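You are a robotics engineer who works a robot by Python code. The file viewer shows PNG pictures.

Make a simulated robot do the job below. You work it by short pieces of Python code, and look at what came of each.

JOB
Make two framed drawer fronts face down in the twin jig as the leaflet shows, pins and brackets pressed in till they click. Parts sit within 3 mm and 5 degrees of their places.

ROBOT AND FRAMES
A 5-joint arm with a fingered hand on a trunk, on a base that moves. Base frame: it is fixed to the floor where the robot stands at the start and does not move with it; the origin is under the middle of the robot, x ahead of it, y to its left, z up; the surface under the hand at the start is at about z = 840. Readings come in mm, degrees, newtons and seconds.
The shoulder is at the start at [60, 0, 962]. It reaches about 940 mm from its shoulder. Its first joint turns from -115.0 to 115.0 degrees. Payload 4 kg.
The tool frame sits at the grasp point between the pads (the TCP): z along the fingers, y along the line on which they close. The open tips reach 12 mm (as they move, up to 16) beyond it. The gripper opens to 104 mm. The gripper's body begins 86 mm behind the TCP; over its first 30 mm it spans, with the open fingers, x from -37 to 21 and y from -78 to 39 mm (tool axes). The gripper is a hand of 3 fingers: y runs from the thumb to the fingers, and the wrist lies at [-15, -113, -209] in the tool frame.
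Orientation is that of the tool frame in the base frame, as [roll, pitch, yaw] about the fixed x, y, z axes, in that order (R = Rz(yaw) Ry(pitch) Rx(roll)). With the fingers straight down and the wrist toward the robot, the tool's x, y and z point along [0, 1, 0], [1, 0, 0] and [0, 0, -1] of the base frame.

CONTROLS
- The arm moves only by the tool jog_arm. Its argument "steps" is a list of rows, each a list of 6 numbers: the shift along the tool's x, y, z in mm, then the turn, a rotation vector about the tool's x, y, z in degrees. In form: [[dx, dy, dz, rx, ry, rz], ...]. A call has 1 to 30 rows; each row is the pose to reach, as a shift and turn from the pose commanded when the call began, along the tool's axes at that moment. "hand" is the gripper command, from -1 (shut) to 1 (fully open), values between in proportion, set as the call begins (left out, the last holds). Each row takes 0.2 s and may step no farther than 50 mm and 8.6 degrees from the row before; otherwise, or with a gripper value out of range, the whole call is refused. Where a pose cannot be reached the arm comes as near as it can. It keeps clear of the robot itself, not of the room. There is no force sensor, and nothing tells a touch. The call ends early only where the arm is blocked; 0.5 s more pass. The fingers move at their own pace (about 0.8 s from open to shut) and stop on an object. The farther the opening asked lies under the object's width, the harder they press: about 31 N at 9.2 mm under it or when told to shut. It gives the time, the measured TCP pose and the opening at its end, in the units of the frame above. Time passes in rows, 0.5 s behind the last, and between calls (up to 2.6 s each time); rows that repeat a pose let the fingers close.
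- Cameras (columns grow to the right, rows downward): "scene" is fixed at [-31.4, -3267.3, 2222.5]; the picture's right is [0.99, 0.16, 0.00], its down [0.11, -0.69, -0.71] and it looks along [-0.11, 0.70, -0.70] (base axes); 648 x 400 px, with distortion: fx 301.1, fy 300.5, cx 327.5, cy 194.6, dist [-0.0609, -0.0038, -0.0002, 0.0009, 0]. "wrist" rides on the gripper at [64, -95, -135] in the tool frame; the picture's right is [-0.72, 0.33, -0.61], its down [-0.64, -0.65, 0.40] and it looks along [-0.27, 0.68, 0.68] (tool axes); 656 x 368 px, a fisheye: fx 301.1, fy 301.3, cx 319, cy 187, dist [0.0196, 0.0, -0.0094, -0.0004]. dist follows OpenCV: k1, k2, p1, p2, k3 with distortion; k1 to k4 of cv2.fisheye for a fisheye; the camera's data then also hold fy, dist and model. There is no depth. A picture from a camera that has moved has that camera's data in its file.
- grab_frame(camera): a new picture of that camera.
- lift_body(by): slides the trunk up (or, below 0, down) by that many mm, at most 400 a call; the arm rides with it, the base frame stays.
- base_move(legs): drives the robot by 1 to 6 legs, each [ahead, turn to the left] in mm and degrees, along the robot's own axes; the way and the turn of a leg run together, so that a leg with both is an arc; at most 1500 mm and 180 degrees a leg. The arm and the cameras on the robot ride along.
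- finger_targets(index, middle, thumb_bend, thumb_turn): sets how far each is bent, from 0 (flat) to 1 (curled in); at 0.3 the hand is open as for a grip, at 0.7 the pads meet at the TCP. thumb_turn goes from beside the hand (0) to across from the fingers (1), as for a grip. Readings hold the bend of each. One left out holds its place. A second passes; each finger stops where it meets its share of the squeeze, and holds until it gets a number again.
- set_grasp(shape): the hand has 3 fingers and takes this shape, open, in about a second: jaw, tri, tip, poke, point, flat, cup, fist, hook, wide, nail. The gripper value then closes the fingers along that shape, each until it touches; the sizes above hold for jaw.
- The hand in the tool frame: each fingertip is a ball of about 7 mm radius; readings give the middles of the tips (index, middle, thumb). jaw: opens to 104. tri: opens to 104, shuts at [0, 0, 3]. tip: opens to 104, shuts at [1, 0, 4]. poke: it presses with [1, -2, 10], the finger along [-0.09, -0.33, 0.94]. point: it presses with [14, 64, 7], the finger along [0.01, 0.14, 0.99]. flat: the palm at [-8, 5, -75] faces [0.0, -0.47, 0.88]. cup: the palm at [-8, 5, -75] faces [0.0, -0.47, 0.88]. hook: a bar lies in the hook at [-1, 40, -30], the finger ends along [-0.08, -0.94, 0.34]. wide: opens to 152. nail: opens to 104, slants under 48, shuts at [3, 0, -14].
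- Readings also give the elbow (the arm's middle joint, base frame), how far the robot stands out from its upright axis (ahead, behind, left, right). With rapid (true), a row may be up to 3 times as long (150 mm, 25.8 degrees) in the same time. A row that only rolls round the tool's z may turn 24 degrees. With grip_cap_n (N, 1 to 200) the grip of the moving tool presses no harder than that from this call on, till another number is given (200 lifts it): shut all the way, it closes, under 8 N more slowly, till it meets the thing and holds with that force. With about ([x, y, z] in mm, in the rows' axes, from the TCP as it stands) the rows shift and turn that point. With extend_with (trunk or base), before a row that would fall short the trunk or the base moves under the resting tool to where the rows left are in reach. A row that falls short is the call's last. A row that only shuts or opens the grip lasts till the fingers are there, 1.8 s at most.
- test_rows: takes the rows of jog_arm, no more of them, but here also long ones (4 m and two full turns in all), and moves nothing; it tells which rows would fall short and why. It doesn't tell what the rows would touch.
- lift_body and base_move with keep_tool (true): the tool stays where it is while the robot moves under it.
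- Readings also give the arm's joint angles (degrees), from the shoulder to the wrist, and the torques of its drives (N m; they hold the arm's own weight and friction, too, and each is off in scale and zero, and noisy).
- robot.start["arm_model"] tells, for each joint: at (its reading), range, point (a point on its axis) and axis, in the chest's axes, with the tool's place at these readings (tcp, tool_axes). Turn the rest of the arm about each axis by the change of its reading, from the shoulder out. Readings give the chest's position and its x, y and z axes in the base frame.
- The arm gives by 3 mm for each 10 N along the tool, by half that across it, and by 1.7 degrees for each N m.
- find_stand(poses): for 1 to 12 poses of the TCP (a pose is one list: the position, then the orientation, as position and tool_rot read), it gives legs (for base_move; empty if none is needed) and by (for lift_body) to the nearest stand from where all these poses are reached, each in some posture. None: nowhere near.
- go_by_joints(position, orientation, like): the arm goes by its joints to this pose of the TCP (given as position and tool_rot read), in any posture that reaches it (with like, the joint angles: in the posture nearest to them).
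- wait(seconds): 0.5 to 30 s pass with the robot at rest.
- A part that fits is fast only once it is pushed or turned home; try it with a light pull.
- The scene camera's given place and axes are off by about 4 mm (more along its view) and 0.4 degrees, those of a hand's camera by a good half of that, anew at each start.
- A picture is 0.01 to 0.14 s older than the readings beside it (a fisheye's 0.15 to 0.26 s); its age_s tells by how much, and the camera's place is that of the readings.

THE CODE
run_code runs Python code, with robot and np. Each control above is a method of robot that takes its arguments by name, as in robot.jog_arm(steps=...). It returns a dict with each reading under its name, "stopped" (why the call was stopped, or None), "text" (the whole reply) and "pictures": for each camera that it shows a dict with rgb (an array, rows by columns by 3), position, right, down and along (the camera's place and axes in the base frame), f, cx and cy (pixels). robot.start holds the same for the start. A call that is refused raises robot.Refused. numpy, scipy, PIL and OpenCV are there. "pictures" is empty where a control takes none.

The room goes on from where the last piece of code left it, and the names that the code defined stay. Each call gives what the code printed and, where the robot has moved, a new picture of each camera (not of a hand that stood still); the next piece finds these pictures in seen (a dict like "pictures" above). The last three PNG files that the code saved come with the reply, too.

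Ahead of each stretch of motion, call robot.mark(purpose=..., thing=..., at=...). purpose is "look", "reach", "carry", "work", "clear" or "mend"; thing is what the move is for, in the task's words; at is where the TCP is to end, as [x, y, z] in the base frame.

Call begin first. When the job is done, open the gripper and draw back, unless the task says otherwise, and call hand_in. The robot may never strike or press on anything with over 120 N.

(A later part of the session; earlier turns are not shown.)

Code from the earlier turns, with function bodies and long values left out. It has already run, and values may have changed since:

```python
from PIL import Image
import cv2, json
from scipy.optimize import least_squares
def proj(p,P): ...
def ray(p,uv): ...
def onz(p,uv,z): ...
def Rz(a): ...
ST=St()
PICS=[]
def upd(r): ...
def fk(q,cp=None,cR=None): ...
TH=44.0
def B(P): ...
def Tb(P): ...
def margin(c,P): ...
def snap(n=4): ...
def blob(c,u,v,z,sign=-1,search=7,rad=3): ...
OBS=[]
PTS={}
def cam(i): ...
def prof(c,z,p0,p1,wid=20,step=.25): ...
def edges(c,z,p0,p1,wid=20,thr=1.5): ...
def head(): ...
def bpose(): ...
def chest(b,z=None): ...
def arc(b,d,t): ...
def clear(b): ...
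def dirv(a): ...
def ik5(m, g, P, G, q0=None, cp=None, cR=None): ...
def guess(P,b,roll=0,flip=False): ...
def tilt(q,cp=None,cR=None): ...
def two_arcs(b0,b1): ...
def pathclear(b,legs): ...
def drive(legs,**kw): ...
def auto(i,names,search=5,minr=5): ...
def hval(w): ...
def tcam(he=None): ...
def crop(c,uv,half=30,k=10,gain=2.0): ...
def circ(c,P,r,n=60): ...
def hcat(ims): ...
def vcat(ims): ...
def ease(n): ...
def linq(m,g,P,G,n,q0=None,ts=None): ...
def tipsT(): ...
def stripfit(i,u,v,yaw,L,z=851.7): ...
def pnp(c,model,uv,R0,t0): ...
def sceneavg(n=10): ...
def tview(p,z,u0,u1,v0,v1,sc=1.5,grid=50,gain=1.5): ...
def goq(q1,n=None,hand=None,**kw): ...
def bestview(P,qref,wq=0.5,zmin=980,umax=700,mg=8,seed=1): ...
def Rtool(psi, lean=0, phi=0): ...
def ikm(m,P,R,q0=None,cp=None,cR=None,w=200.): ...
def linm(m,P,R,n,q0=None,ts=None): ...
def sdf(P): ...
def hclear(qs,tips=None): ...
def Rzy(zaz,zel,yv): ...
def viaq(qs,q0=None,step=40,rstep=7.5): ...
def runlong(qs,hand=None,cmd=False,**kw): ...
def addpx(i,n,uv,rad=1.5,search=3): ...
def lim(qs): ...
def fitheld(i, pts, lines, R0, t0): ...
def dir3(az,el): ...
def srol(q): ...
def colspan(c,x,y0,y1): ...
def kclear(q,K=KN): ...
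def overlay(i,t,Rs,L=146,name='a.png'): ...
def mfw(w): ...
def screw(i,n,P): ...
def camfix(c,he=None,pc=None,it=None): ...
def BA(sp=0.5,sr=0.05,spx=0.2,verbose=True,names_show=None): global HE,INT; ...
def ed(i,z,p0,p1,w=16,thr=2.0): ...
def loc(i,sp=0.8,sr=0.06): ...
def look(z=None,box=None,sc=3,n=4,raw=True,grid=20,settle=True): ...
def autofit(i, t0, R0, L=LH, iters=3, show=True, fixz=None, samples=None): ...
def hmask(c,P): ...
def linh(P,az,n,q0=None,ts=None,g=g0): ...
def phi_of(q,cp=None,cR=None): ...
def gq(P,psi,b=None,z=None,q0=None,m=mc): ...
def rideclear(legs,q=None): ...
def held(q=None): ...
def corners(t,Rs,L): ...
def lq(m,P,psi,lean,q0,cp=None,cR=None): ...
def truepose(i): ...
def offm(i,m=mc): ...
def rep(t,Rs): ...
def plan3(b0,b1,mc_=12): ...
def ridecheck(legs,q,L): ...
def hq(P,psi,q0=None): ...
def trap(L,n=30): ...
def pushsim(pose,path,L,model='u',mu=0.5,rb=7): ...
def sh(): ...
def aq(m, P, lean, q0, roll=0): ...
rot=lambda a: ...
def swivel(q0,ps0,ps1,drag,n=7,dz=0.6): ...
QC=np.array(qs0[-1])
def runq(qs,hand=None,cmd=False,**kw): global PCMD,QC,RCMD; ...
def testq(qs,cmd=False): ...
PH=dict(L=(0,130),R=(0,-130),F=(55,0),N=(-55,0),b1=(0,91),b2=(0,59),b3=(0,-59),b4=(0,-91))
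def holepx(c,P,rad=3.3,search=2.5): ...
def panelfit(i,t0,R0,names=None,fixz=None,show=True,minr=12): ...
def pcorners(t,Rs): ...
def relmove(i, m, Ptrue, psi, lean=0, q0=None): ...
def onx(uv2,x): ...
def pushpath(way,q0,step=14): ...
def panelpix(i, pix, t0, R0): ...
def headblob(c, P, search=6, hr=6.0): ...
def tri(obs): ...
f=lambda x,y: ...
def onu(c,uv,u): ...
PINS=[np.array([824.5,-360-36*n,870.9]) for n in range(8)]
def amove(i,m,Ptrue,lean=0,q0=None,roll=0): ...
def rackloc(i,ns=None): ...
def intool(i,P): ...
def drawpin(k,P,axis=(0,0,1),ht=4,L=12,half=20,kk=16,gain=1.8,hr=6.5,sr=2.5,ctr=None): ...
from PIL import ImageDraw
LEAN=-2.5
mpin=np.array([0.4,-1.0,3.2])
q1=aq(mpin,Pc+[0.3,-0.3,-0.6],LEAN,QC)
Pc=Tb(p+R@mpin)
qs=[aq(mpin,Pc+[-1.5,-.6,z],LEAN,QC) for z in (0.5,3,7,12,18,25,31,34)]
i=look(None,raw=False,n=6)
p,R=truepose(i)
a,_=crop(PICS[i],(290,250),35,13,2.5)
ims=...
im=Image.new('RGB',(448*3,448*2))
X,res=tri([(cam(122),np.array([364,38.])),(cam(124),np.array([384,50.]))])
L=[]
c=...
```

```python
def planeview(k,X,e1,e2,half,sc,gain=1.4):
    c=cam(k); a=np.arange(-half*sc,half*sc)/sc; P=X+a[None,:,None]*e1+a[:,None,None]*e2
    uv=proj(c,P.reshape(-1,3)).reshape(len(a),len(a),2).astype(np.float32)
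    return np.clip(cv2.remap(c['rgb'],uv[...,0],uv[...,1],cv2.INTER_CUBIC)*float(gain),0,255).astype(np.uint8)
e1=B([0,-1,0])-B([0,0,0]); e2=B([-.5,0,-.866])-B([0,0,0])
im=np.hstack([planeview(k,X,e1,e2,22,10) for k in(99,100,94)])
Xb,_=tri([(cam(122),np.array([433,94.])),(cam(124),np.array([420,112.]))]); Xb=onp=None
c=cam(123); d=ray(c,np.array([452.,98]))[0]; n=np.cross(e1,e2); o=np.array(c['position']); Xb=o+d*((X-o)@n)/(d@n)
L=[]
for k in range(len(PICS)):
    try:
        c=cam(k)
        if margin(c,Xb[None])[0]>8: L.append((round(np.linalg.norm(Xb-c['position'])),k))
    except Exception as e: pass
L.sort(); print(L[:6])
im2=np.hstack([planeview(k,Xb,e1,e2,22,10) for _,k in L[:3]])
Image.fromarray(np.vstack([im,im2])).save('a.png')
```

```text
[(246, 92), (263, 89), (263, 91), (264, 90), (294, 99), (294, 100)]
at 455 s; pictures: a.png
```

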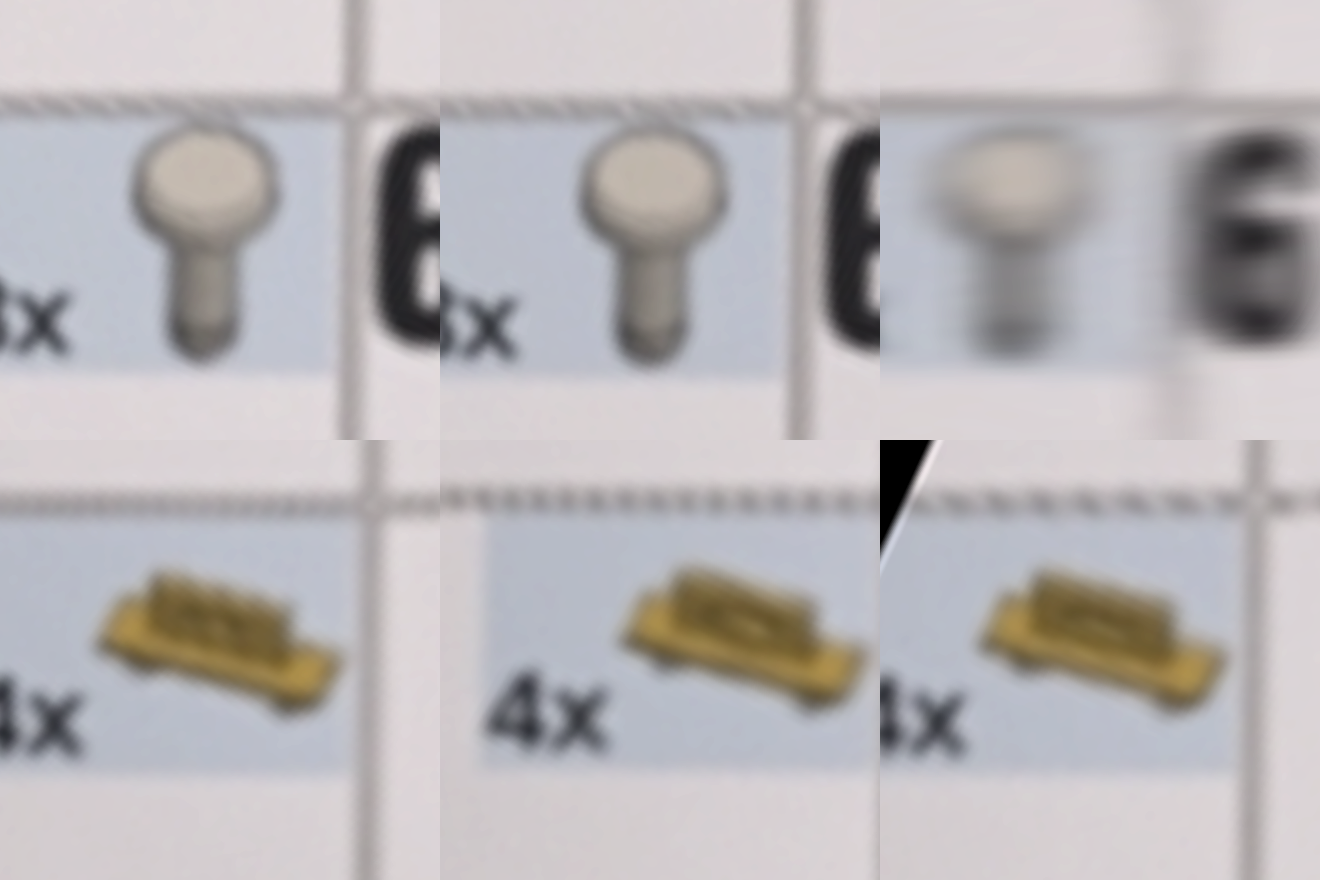

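```python
LEFT=list(range(7))
p,R=truepose(132); mtip=mpin+R.T@(B([-1.3,-1.1,-21])-B([0,0,0])); print(mtip)
tn=B([537.5,-105.3,871.2]); Rn=Rz(TH+0.12); tf=B([714.55,-105.3,871.2]); Rf=Rz(TH+0.15)
HOLE={}
for nm,(t_,R_) in dict(n=(tn,Rn),f=(tf,Rf)).items():
    for k,(a,b) in PH.items(): HOLE[nm+k]=Tb(t_+R_@[a,b,0]); PTS['h'+nm+k]=B(HOLE[nm+k])
FREE=set(HOLE)
def jigloc(i,skip=(),verbose=True):
    for it in range(2):
        c=cam(i); OBS[:]=[o for o in OBS if not(o[0]==i)]; out={}
        for n in sorted(FREE):
            P=HOLE[n]
            if n in skip or margin(c,B(P)[None])[0]<6: continue
            b=blob(c,P[0],P[1],P[2],-1,5 if it==0 else 2,4 if n[1]=='b' else 3)
            if b is not None and b[2]>12 and np.isfinite(b[0]).all(): OBS.append((i,'h'+n,b[0],None)); out[n]=(b[1]-P[:2]).round(2).tolist()
        loc(i,2,.15)
    if verbose: print(out)
    return out
robot.mark(purpose='carry',thing='pin',at=[float(x) for x in B(HOLE['nR']+[0,0,30])])
qa=aq(mtip,[790,-570,897],LEAN,ST.q); qb=aq(mtip,[560,-265,893],LEAN,qa); qc=aq(mtip,HOLE['nR']+[0,0,8],LEAN,qb); print(qc)
qs=viaq([qa,qb,qc],step=32); print(len(qs))
r=runq(qs)
i=look(871.2,(470,700,-330,-80),4)
jigloc(i); print(ST.tips,ST.w); p,R=truepose(i); print(Tb(p+R@mtip)-HOLE['nR'])
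```

```text
[-0.85 -3.07 24.13]
[ 60.41  26.04 122.33  -7.88   0.  ]
17
t 458.6 stop None T [ 540.15 -233.71  904.5 ] rpy [177.4, -0.1, 163.0] w 6.4 q [ 60.4  26.  122.   -7.7   0.2] tau [ -0.84 -13.27  -5.39  -0.93   0.05] base [ 457.2 -342.   133.6] cz 1101.4
   off target [1.99 1.44 1.98] [-0.01 -0.04 -0.33  0.18  0.2 ]
pic 133
loc [-1.23  0.09 -0.05 -0.03 -0.14 -0.  ] res 0.25 9
loc [-1.23  0.09 -0.05 -0.03 -0.14 -0.  ] res 0.25 9
{'fN': [-0.22, 0.06], 'fb1': [-0.19, -0.07], 'nF': [0.19, -0.01], 'nN': [0.11, -0.1], 'nR': [-0.12, -0.13], 'nb1': [0.1, 0.0], 'nb2': [-0.05, 0.2], 'nb3': [-0.02, 0.05], 'nb4': [0.02, 0.06]}
[[  0.7   8.2   4. ]
 [ -7.2  -4.6 -53.9]
 [  0.7 -10.9   1.5]] 6.4
[0.9  0.97 9.84]
at 459 s; pictures: scene, wrist, a.png, b.png
```

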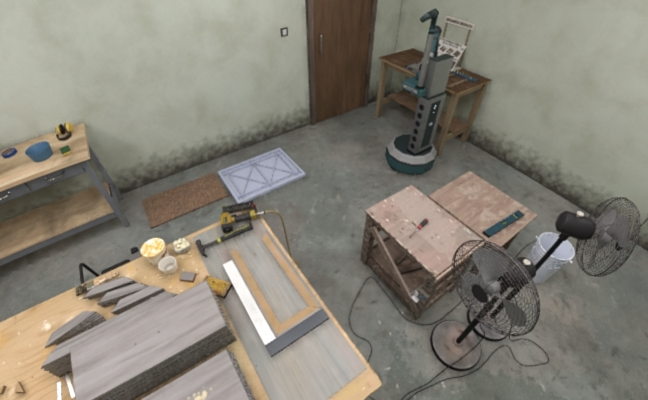

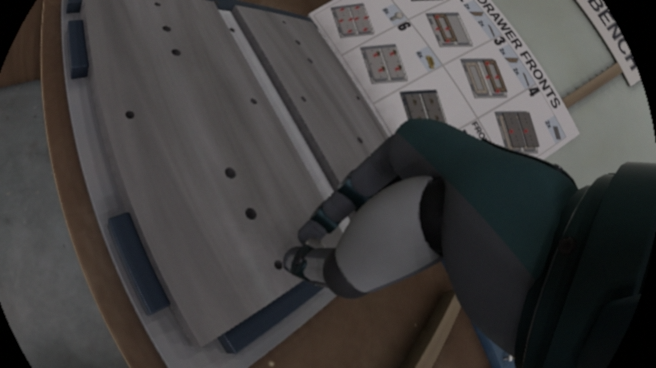

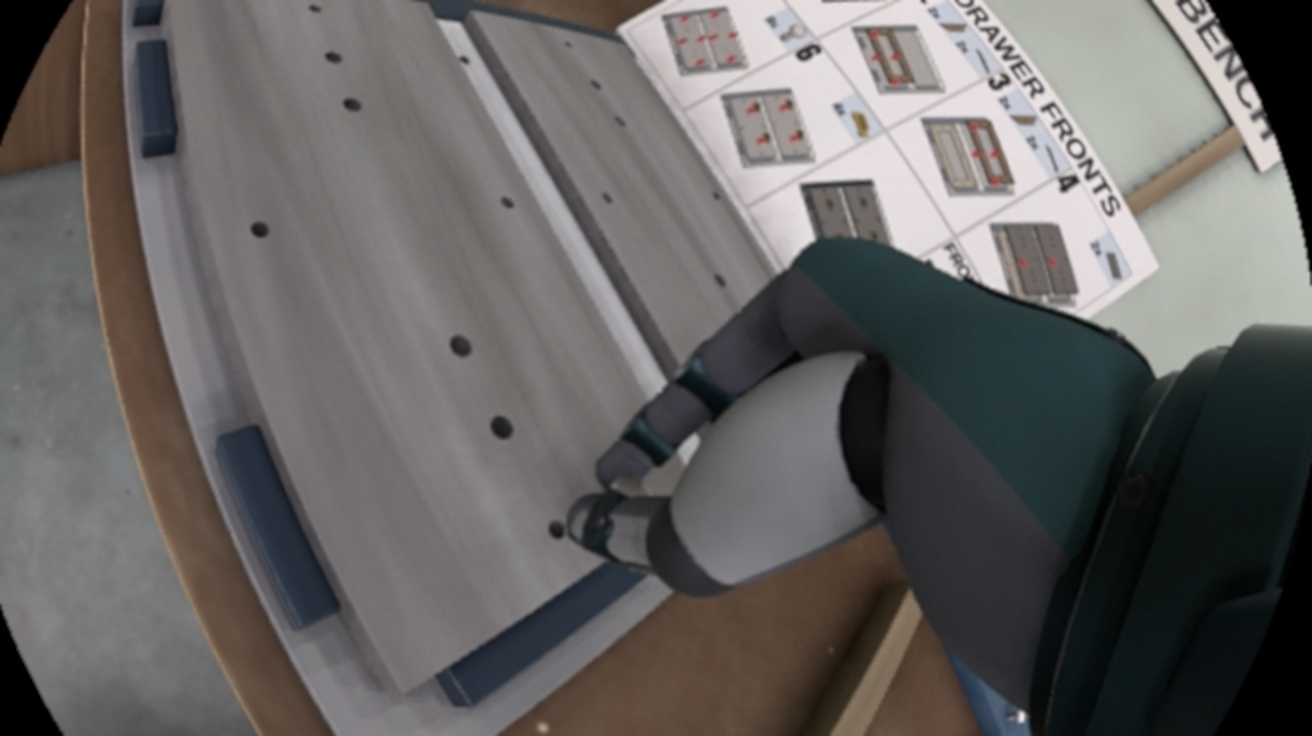

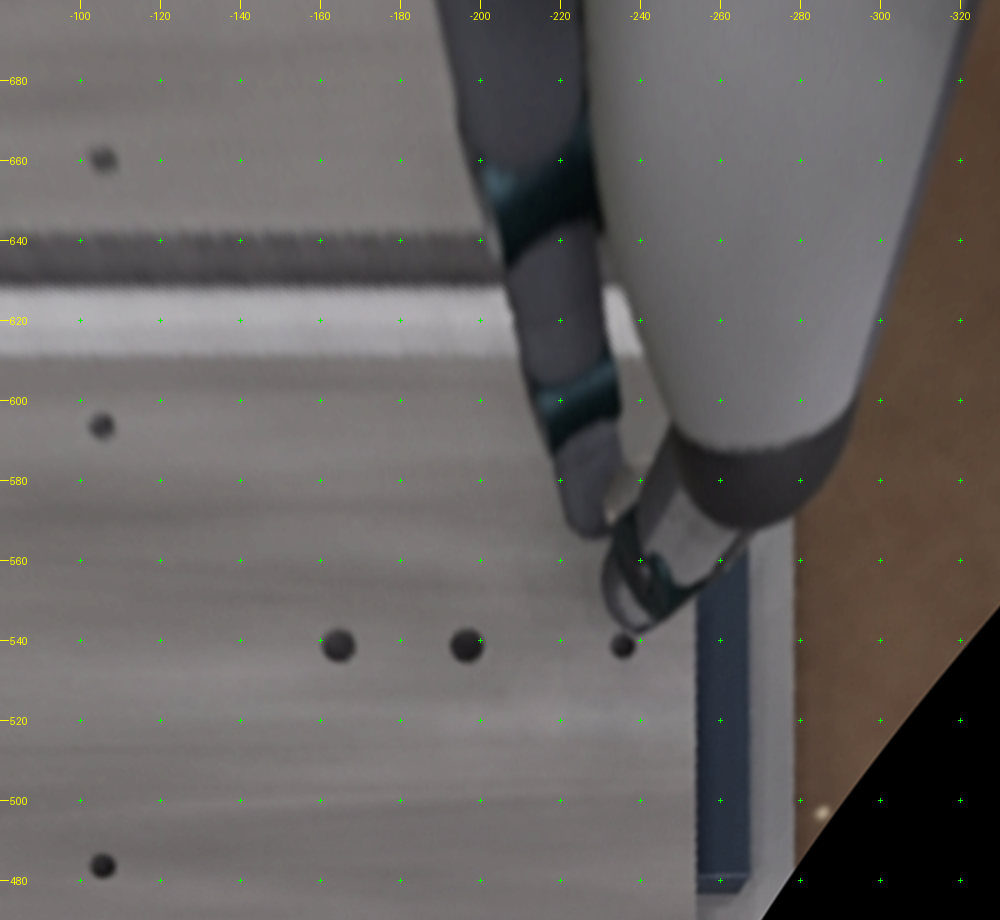

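```python
ims=[crop(PICS[k],(305,250),24,14,2.5)[0] for k in(132,133)]
im=Image.new('RGB',(672*2,672)); im.paste(ims[0],(0,0)); im.paste(ims[1],(672,0)); im.save('a.png')
print(r['text'])
```

```text
clock: 458.6
position: [550.9, 207.1, 904.5]
tool_rot: [177.4, -0.1, 163.0]
gripper_width: 6.4
shape: tip
bend: [0.68, 0.98, 0.67, 1.0]
fingertips: [[0.7, 8.2, 4.0], [-7.7, -4.4, -55.1], [0.7, -10.9, 1.5]]
joint angles: [60.4, 26.0, 0.0, 122.0, 0.0, -7.7, 0.2]
joint torques: [-0.84, -13.27, -0.53, -5.39, 0.11, -0.93, 0.05]
elbow: [465.4, -123.8, 1390.1]
joints allow a turn about the tool's z of: [0.0, 0.0]
trunk travel left (down, up): [-615.0, 375.0]
robot x, y, heading: [457.2, -342.0, 133.6]
stands out: [369.0, 286.0, 326.0, 493.0]
chest position: [455.4, -341.9, 1101.4]
chest axes: [[-0.6907, 0.7232, 0.0], [-0.7232, -0.6907, 0.0001], [0.0001, 0.0001, 1.0]]
at 459 s; pictures: a.png
```

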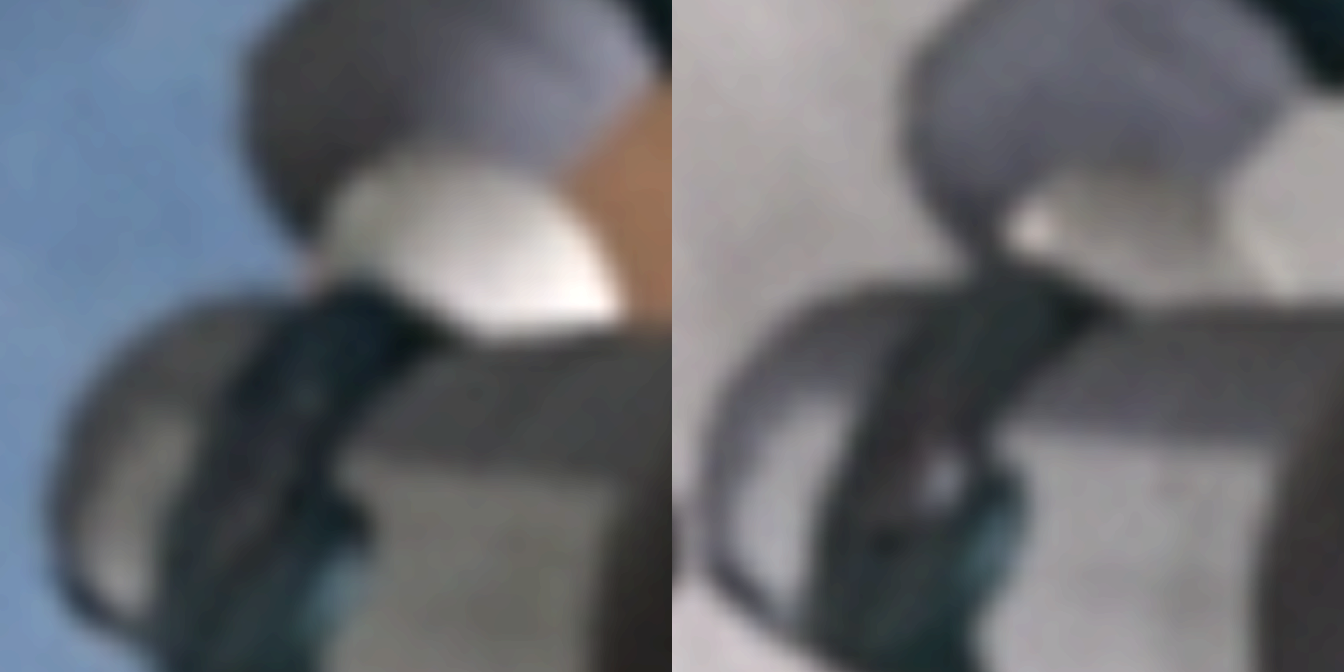

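```python
fs=[robot.grab_frame(camera='wrist')['pictures']['wrist']['rgb'].astype(np.float32) for _ in range(14)]
A=np.mean(fs,0)
def enh(A,uv,half,k,lo,hi):
    x,y=uv; M=np.array([[1/k,0,x-half+.5/k],[0,1/k,y-half+.5/k]])
    im=cv2.warpAffine(A.astype(np.float32),M,(int(2*half*k),int(2*half*k)),flags=cv2.INTER_CUBIC|cv2.WARP_INVERSE_MAP)
    return Image.fromarray(np.clip((im-lo)/(hi-lo)*255,0,255).astype(np.uint8))
im=Image.new('RGB',(672*2,672)); im.paste(enh(PICS[132]['rgb'],(305,250),24,14,10,120),(0,0)); im.paste(enh(A,(305,250),24,14,35,85),(672,0)); im.save('a.png')
r=upd(robot.wait(seconds=0.5)); print(ST.w,ST.tips)
```

```text
6.5 [[  0.7   8.2   4. ]
 [ -7.2  -4.6 -53.9]
 [  0.  -11.3   2.3]]
at 460 s; pictures: scene, wrist, a.png
```

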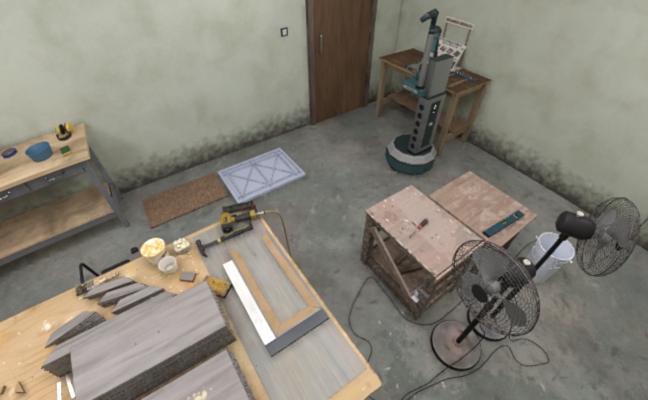

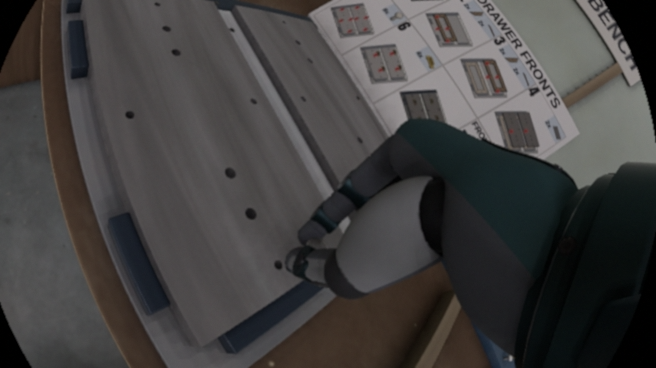

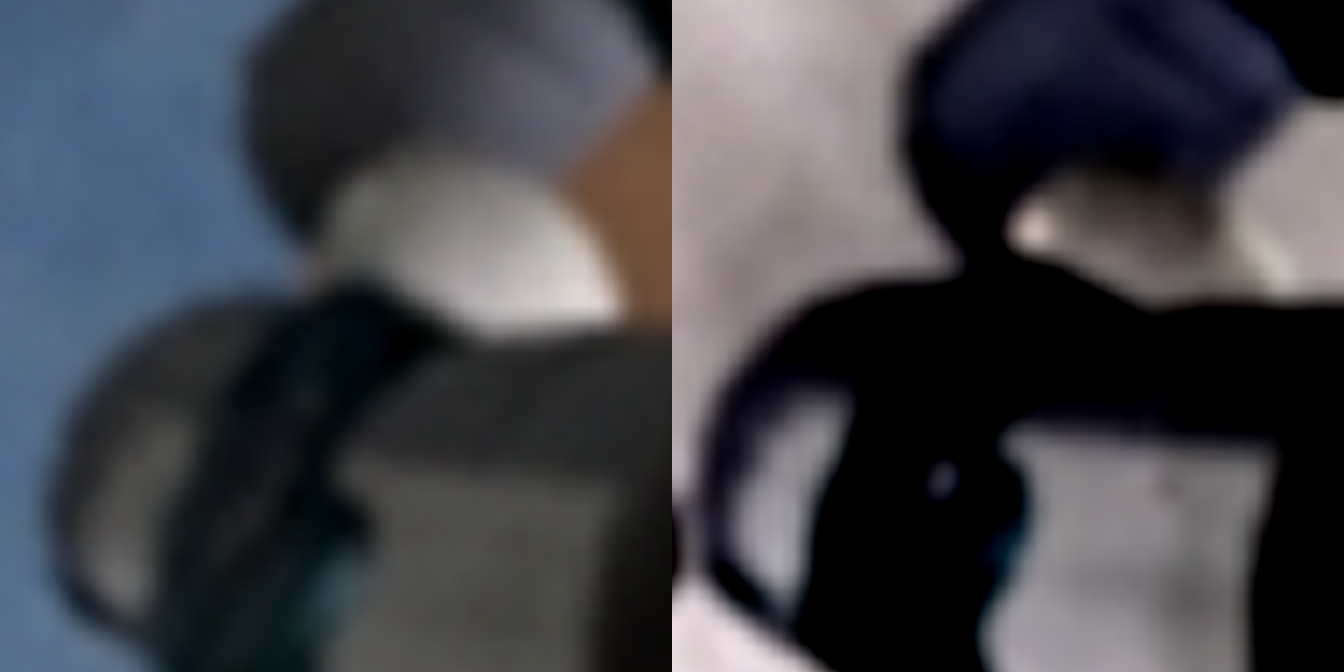

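```python
TC=tcam(); TCc=dict(PICS[133]); TCc.update({k:np.array(TC[k]) for k in('position','right','down','along')})
def pinov(im,fm,H,ax,cols=('red','yellow','lime'),hr=6.6):
    d=ImageDraw.Draw(im); a=np.array(ax,float); a/=np.linalg.norm(a); e1=np.cross([0,1,0],a); e1/=np.linalg.norm(e1); e2=np.cross(a,e1); th=np.linspace(0,2*np.pi,37)
    for rr,h,col in((hr,0,cols[0]),(hr,2.5,cols[1]),(2.9,19,cols[2]),(1.7,24.5,cols[2])):
        X=np.array(H)+a*h+rr*(np.outer(np.cos(th),e1)+np.outer(np.sin(th),e2))
        for x in fm(proj(TCc,X)): d.ellipse([x[0]-1.2,x[1]-1.2,x[0]+1.2,x[1]+1.2],fill=col)
    return im
ctr=(302,252); half=28;kk=8
fm=lambda p:((np.array(p)-[ctr[0]-half,ctr[1]-half])*kk-.5)
s=np.sin(np.radians(20)); co=np.cos(np.radians(20))
hy=[(PICS[132]['rgb'],(10,120),[0.3,-1.5,-1.2],[0,-.04,1]),(PICS[131]['rgb'],(10,120),[0.3,-1.5,-0.8],[0,-.04,1]),(A,(20,95),[0.3,-1.5,-1.2],[0,-.04,1]),
    (A,(20,95),[0.3,-1.5,-3.8],[0,-.04,1]),(A,(20,95),[0.3,-1.0,-2],[0,-s,co]),(A,(20,95),[0.3,-2.0,-2],[0,s,co])]
im=Image.new('RGB',(448*3,448*2))
for j,(I,(lo,hi),H,ax) in enumerate(hy): im.paste(pinov(enh(I,ctr,half,kk,lo,hi),fm,H,ax),(448*(j%3),448*(j//3)))
im.save('a.png')
```

```text
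at 460 s; pictures: a.png
```

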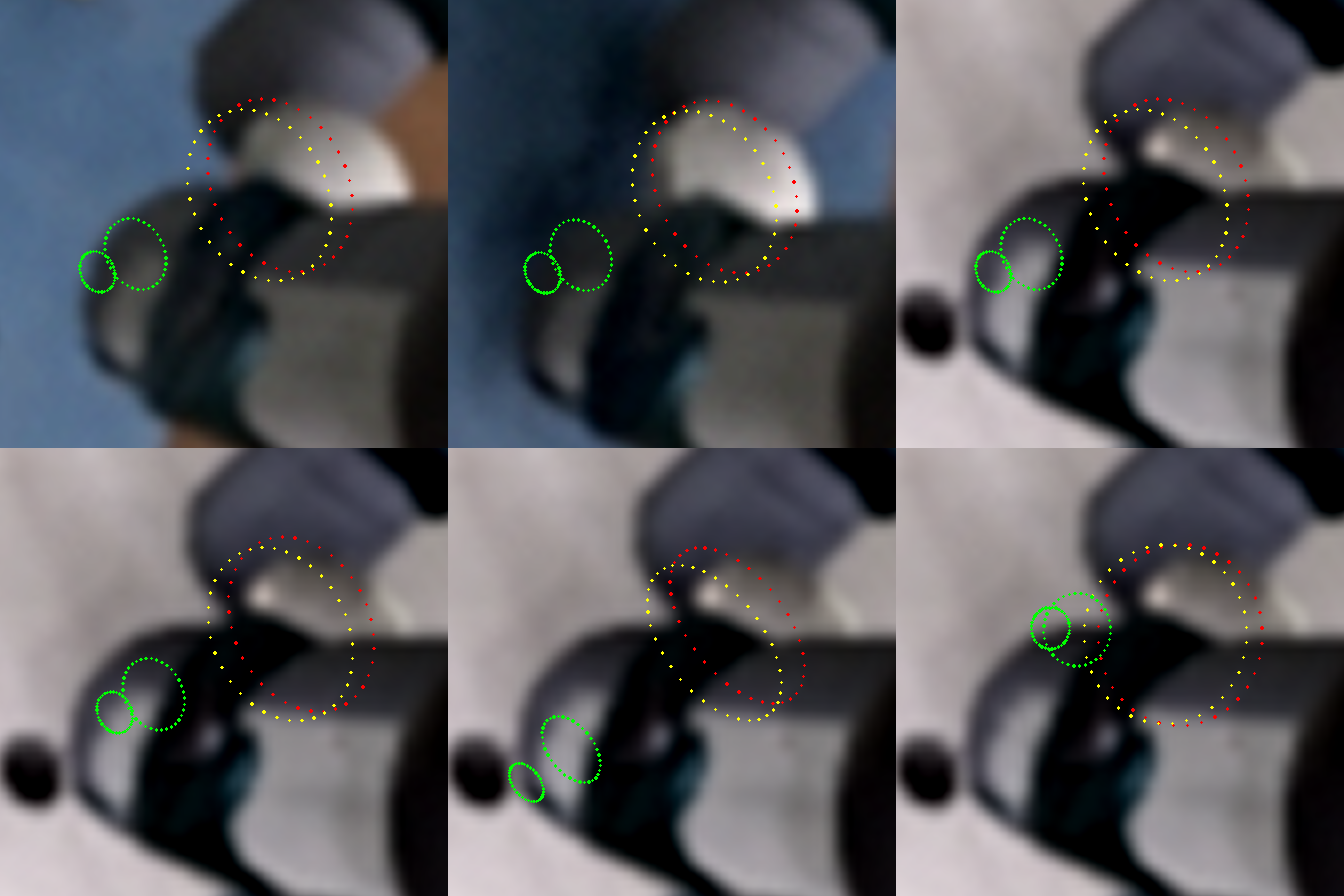

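```python
robot.mark(purpose='mend',thing='pin',at=[float(x) for x in B([545,-345,895])])
qa=aq(mtip,[541,-290,882],LEAN,ST.q); qb=aq(mtip,[545,-345,872],LEAN,qa)
r=runq(viaq([qa,qb],step=30))
i=look(None,n=6)
print(ST.tips,ST.w)
im=Image.new('RGB',(672*2,672)); im.paste(enh(PICS[132]['rgb'],(302,252),28,12,10,120),(0,0)); im.paste(enh(PICS[i]['rgb'],(302,252),28,12,10,120),(672,0)); im.save('b.png')
```

```text
t 461.1 stop None T [ 545.57 -345.71  897.4 ] rpy [177.8, 0.0, 151.4] w 6.5 q [ 72.3  22.7 130.3 -12.3   0. ] tau [ -0.17 -11.18  -5.25  -0.88   0.1 ] base [ 457.2 -342.   133.6] cz 1101.4
   off target [-1.32 -0.45  0.29] [ 0.   -0.18  0.13  0.26  0.  ]
pic 134
[[  0.7   8.2   4. ]
 [ -7.2  -4.6 -53.9]
 [  0.  -11.3   2.3]] 6.5
at 462 s; pictures: scene, wrist, a.png, b.png
```

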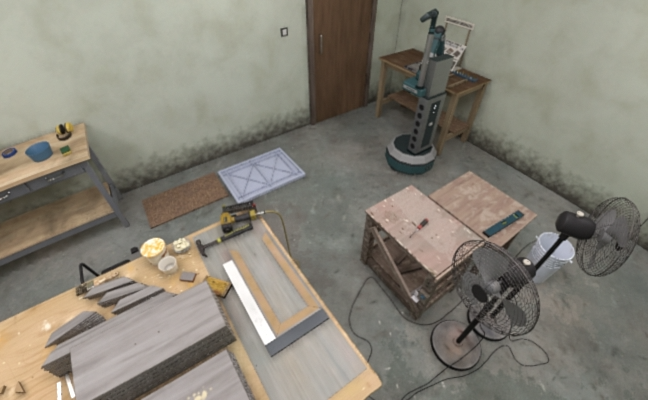

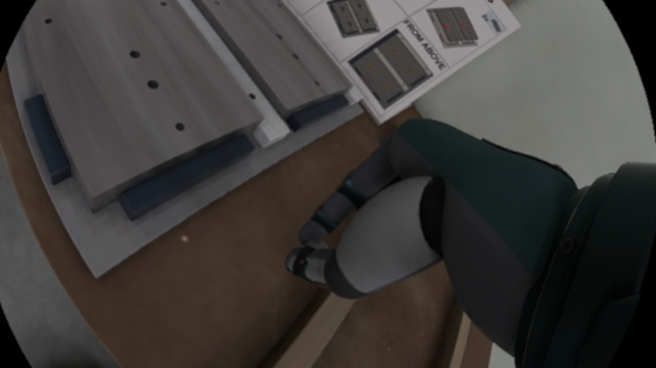

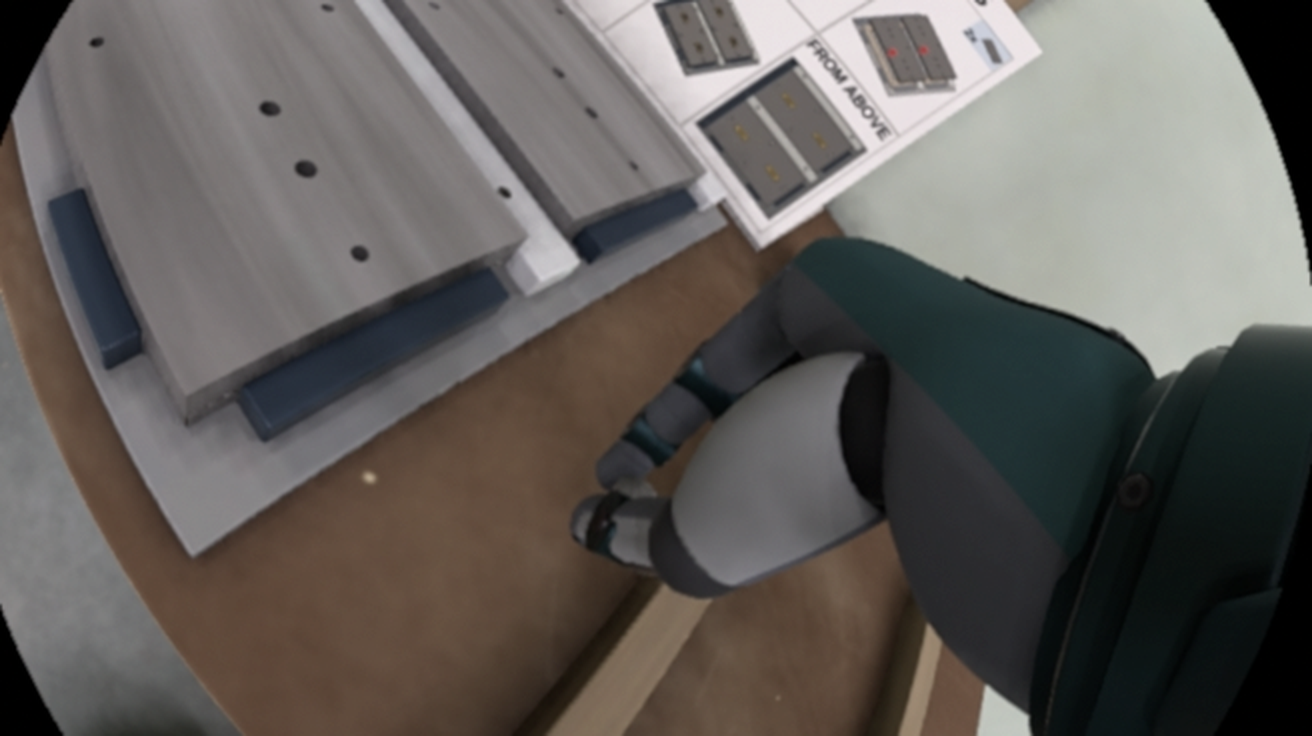

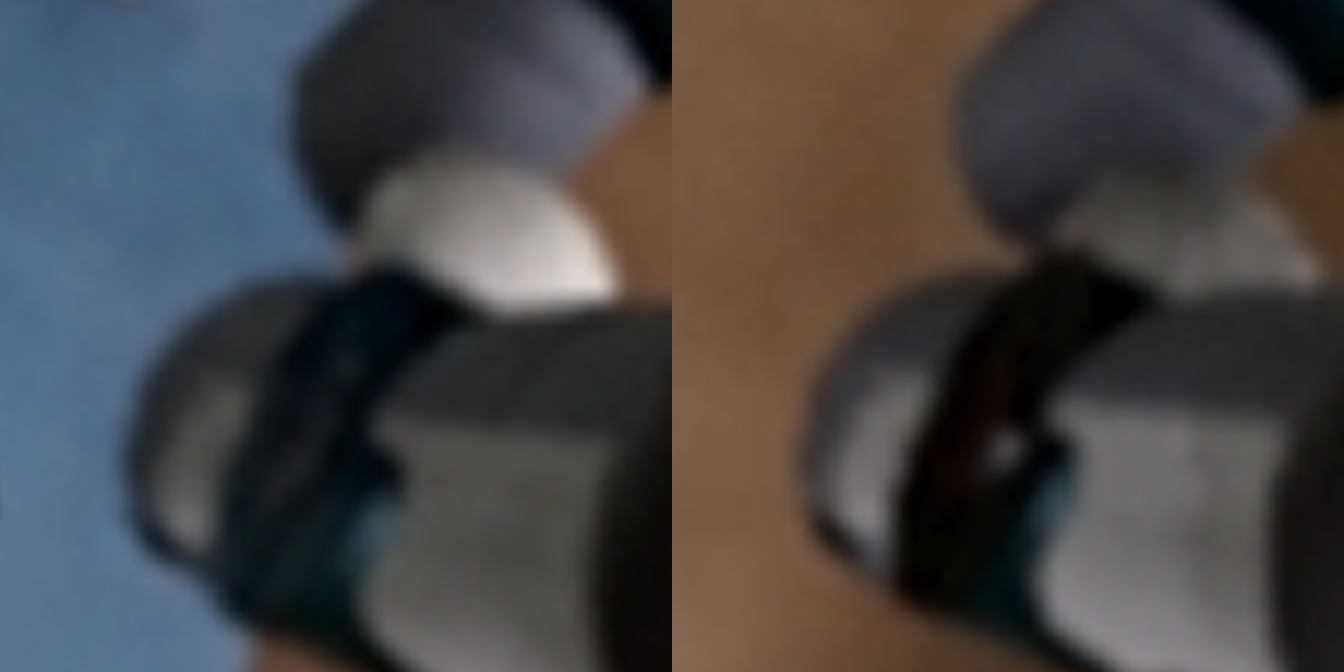

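```python
jigloc(134)
tview(cam(134),864,440,640,-440,-320,5,grid=10).save('b.png')
ctr=(305,252); half=28;kk=8
fm=lambda p:((np.array(p)-[ctr[0]-half,ctr[1]-half])*kk-.5)
hy=[([-2.8,-1.5,-5.5],[0,-.04,1]),([-2,-1.5,-6.5],[0,-.04,1]),([-3.5,-1.5,-4],[0,-.04,1]),([-2.8,-1.5,-5],[-.3,-.04,1]),([-2.8,-1.5,-5.5],[0,-.3,1]),([-2.8,-1.5,-5.5],[0.3,-.04,1])]
im=Image.new('RGB',(448*3,448*2))
for j,(H,ax) in enumerate(hy): im.paste(pinov(enh(PICS[134]['rgb'],ctr,half,kk,15,90),fm,H,ax),(448*(j%3),448*(j//3)))
im.save('a.png')
```

```text
loc [-0.34  0.24 -0.69  0.11 -0.03  0.02] res 0.21 6
loc [-0.34  0.23 -0.68  0.11 -0.03  0.03] res 0.21 6
{'fR': [-0.2, -0.27], 'fb3': [0.12, -0.09], 'fb4': [-0.13, 0.21], 'nR': [0.15, 0.04], 'nb3': [-0.12, -0.01], 'nb4': [-0.02, 0.01]}
at 462 s; pictures: b.png, a.png
```

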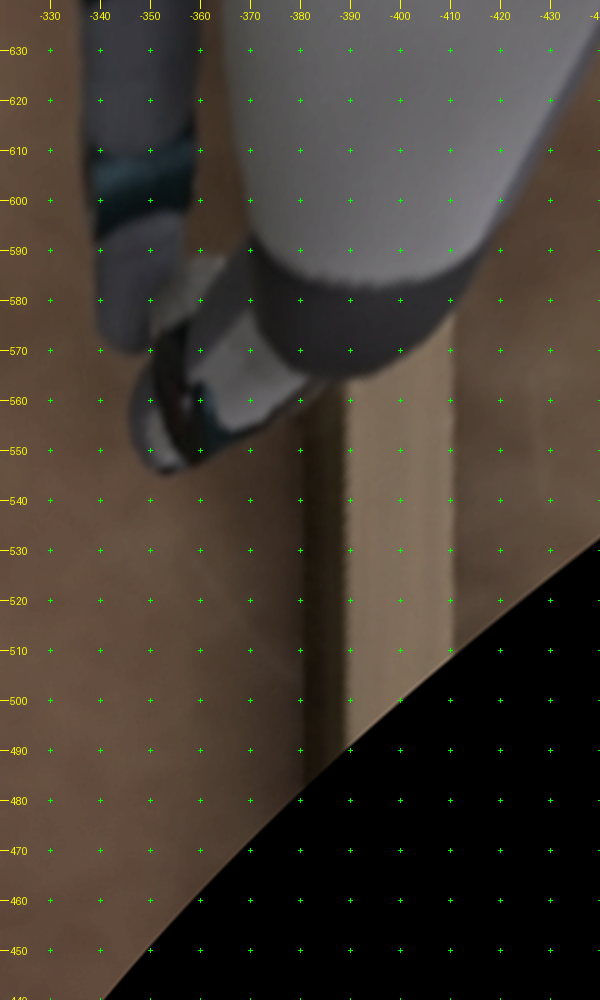

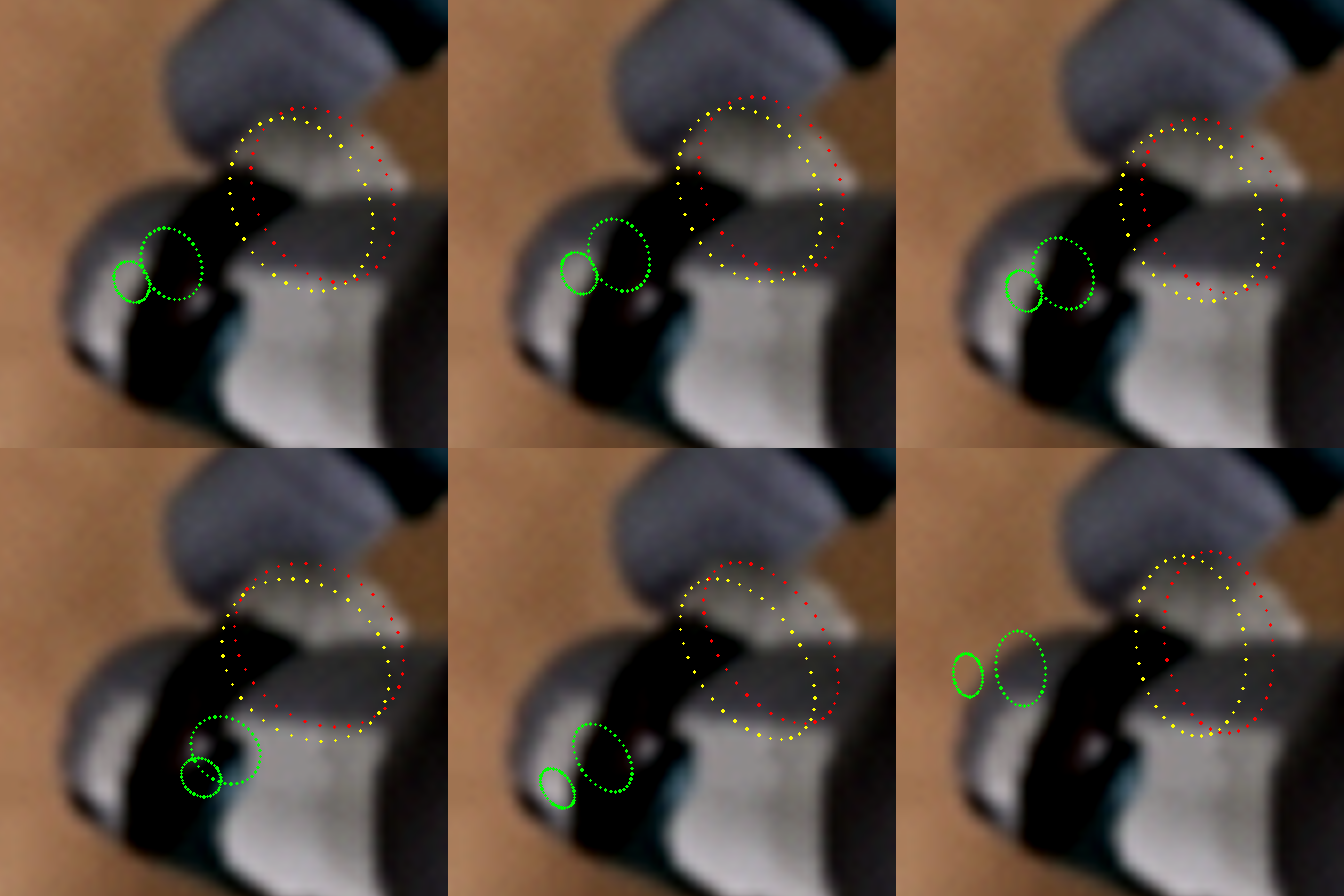

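```python
robot.mark(purpose='mend',thing='pin',at=[float(x) for x in B([550,-384,876])])
mb0=np.array([0.4,-1.5,4.])
qa=amove(134,mb0,[545,-356,876],LEAN); qb=amove(134,mb0,[546,-362,872.4],LEAN,qa); qc=amove(134,mb0,[550,-384,872.4],LEAN,qb)
qs=viaq([qa,qb],step=8)+viaq([qc],qb,step=3)
r=runq(qs)
i=look(None,n=6,raw=False); jigloc(i)
print(ST.tips,ST.w); p,R=truepose(i); print(Tb(p+R@mb0))
im=Image.new('RGB',(672*2,672)); im.paste(enh(PICS[134]['rgb'],(302,252),28,12,10,100),(0,0)); im.paste(enh(PICS[i]['rgb'],(302,252),28,12,10,100),(672,0)); im.save('b.png')
```

```text
t 464.8 stop None T [ 551.75 -383.93  875.6 ] rpy [177.6, 0.1, 146.7] w 0.0 q [ 76.9  25.6 131.2 -16.4  -0.1] tau [ -0.3  -11.56  -4.94  -0.95   0.05] base [ 457.2 -342.   133.6] cz 1101.4
   off target [0.58 1.08 0.17] [-0.12  0.05 -0.1  -0.03 -0.1 ]
pic 135
loc [-0.3  -0.11 -1.02 -0.    0.09 -0.09] res 0.14 5
loc [-0.29 -0.12 -1.01 -0.    0.09 -0.09] res 0.14 5
{'fR': [0.06, -0.11], 'fb4': [0.01, 0.16], 'nR': [0.06, -0.0], 'nb3': [-0.07, -0.18], 'nb4': [-0.01, 0.1]}
[[  1.8   4.1   4.5]
 [ -8.4  -1.5 -57.8]
 [ -0.5  -5.9   2.9]] 0.0
[ 549.44 -383.89  872.17]
at 465 s; pictures: scene, wrist, b.png
```

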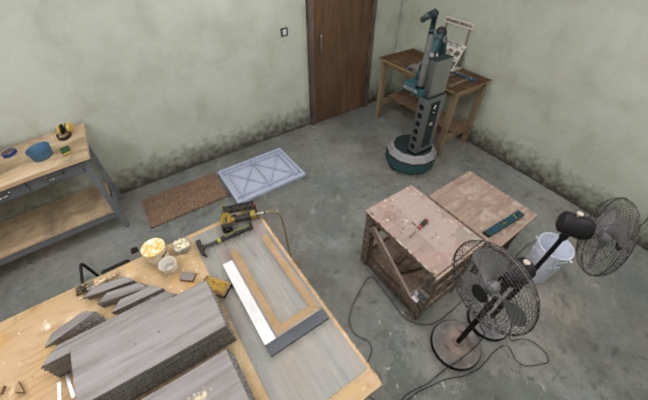

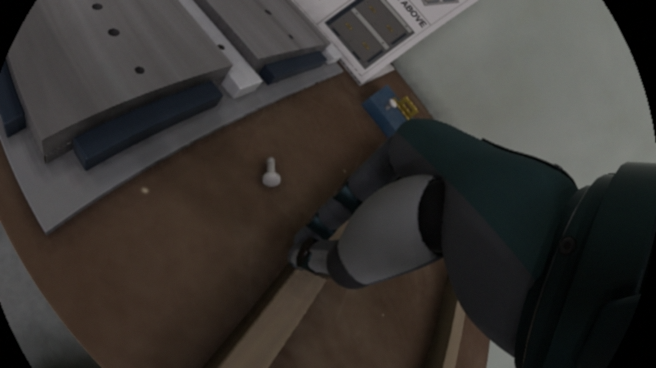

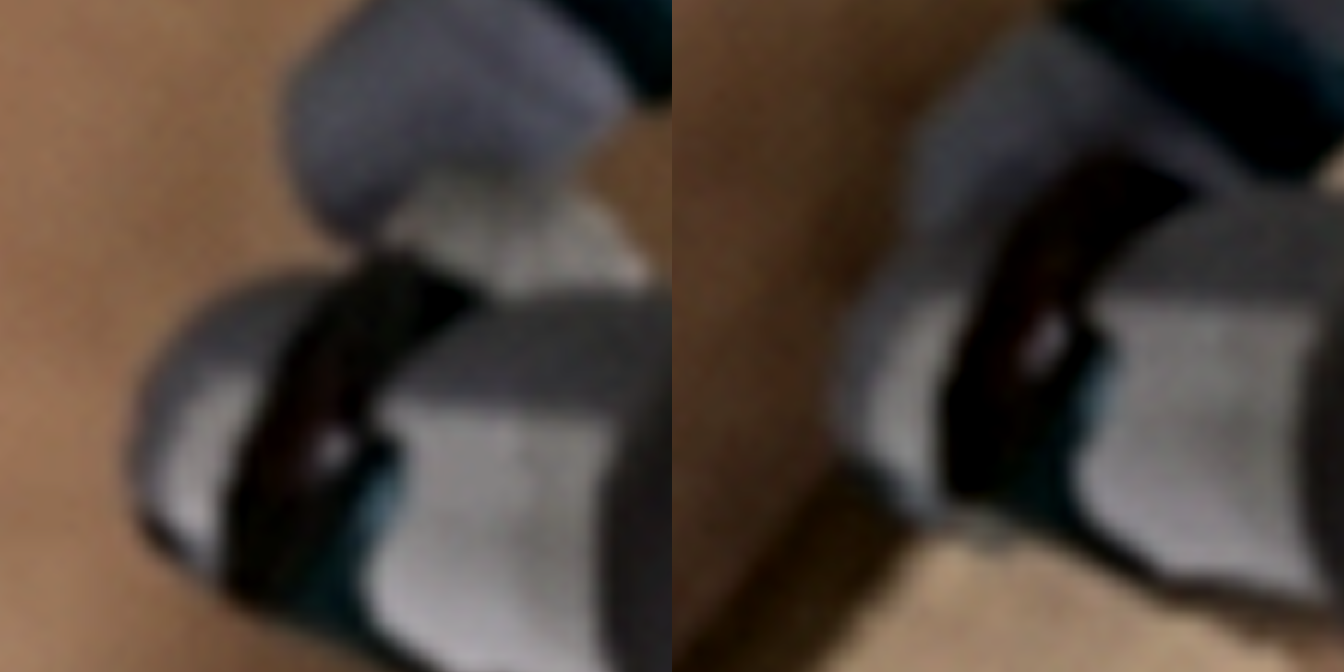

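```python
j=look(None,n=8,raw=False,settle=False); jigloc(j)
im=Image.new('RGB',(672*2,672)); im.paste(enh(PICS[j]['rgb'],(272,172),24,14,10,130),(0,0))
P=Tb(onz(cam(j),np.array([272.,172]),845))[0]; print(P)
im.paste(tview(cam(j),845,P[0]-24,P[0]+24,P[1]-24,P[1]+24,14,grid=5,gain=2.).resize((672,672)),(672,0)); im.save('a.png')
```

```text
pic 136
loc [-0.3  -0.11 -1.01 -0.    0.09 -0.09] res 0.14 5
loc [-0.3  -0.11 -1.01 -0.    0.09 -0.09] res 0.14 5
{'fR': [0.06, -0.1], 'fb4': [-0.0, 0.16], 'nR': [0.06, -0.01], 'nb3': [-0.06, -0.18], 'nb4': [-0.01, 0.11]}
[ 596.9  -335.86  845.  ]
at 465 s; pictures: a.png
```

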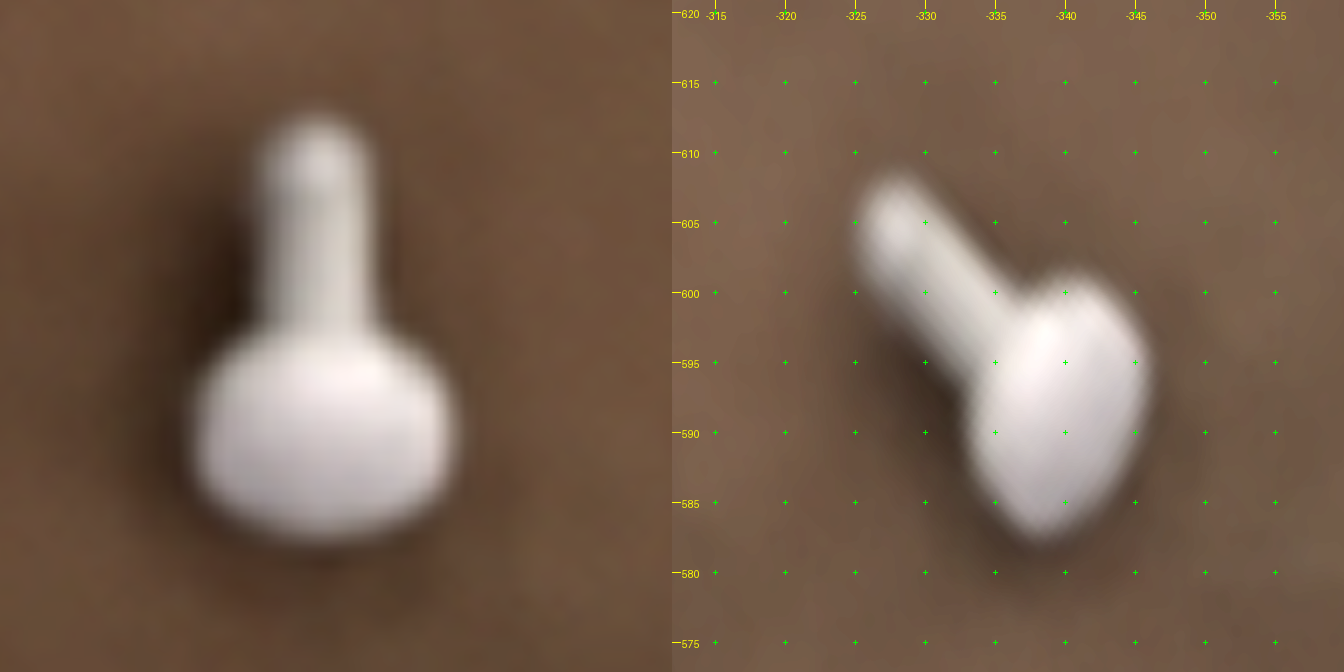

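```python
th_=np.linspace(0,2*np.pi,40,endpoint=False)
def rings(H,a,prof):
    a=np.array(a,float); a/=np.linalg.norm(a); e1=np.cross([0.3,1,0.1],a); e1/=np.linalg.norm(e1); e2=np.cross(a,e1)
    return np.concatenate([np.array(H)+a*h+r_*(np.outer(np.cos(th_),e1)+np.outer(np.sin(th_),e2)) for r_,h in prof])
from scipy.spatial import ConvexHull
def sdhull(uv,X):
    h=ConvexHull(uv); return (X@h.equations[:,:2].T+h.equations[:,2]).max(1)
def pinsd(c,H,a,g,X):
    hr,ht,sr,L,tl,tr=g
    return np.minimum(sdhull(proj(c,rings(H,a,[(hr-.5,0),(hr,.5),(hr,ht)])),X),sdhull(proj(c,rings(H,a,[(sr,ht),(sr,L-tl),(tr,L)])),X))
def contour(A,ctr,half,level,k=8):
    x,y=ctr; M=np.array([[1/k,0,x-half],[0,1/k,y-half]])
    im=cv2.warpAffine(A.astype(np.float32),M,(int(2*half*k),int(2*half*k)),flags=cv2.INTER_CUBIC|cv2.WARP_INVERSE_MAP)
    cs,_=cv2.findContours((im>level).astype(np.uint8),cv2.RETR_EXTERNAL,cv2.CHAIN_APPROX_NONE); cc=max(cs,key=len)[:,0,:]
    return cc/k+[x-half,y-half]
c=cam(136); Bl=PICS[136]['rgb'][...,2].astype(float); print(Bl[172,250:290:2],Bl[160,260:284])
X=contour(Bl,(272,172),22,56)[::4]
def lying(x,g):
    hr,ht,sr,L,tl,tr=g; s=np.arcsin((hr-sr)/(L-tl-ht)*.98); d=np.array([np.cos(np.radians(x[2]))*np.cos(s),np.sin(np.radians(x[2]))*np.cos(s),-np.sin(s)])
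    H=np.array([x[0],x[1],840.8+hr*np.cos(s)+ht*np.sin(s)]); return H,d
def f(x):
    g=x[3:]; H,d=lying(x,g); return np.r_[pinsd(c,B(H),B(d)-B([0,0,0]),g,X),(g[4]-3)*.3,(g[5]-1.5)*.5]
rr=least_squares(f,[590,-340,35,6.5,2.5,2.9,24,3,1.5]); print(rr.x,np.abs(rr.fun).max(),rr.fun.std()); GP=rr.x[3:]; Hl,dl=lying(rr.x,GP); print(Hl,dl,np.degrees(np.arcsin(dl[2])))
im=enh(PICS[136]['rgb'],(272,172),20,20,10,130); d=ImageDraw.Draw(im); hr,ht,sr,L,tl,tr=GP
for x in (proj(c,rings(B(Hl),B(dl)-B([0,0,0]),[(hr,.5),(hr,ht),(sr,L-tl),(tr,L)]))-[252,152])*20-.5: d.ellipse([x[0]-1.5,x[1]-1.5,x[0]+1.5,x[1]+1.5],fill='red')
im.save('a.png')
```

```text
[ 35.  34.  33.  32.  28.  25.  20.  25.  54.  85. 102. 110. 102.  63.  38.  34.  35.  36.  38.  39.] [ 31.  31.  30.  29.  30.  32.  40.  56.  72.  85.  97. 104. 102.  91.  71.  47.  37.  36.  36.  36.  35.  36.  36.  37.]
[ 588.19 -340.61   36.21    6.64    3.06    2.86   24.66    2.27    1.34] 0.4070865334323912 0.1333217609204196
[ 588.19 -340.61  847.9 ] [ 0.79  0.58 -0.19] -11.037403257895656
at 465 s; pictures: a.png
```

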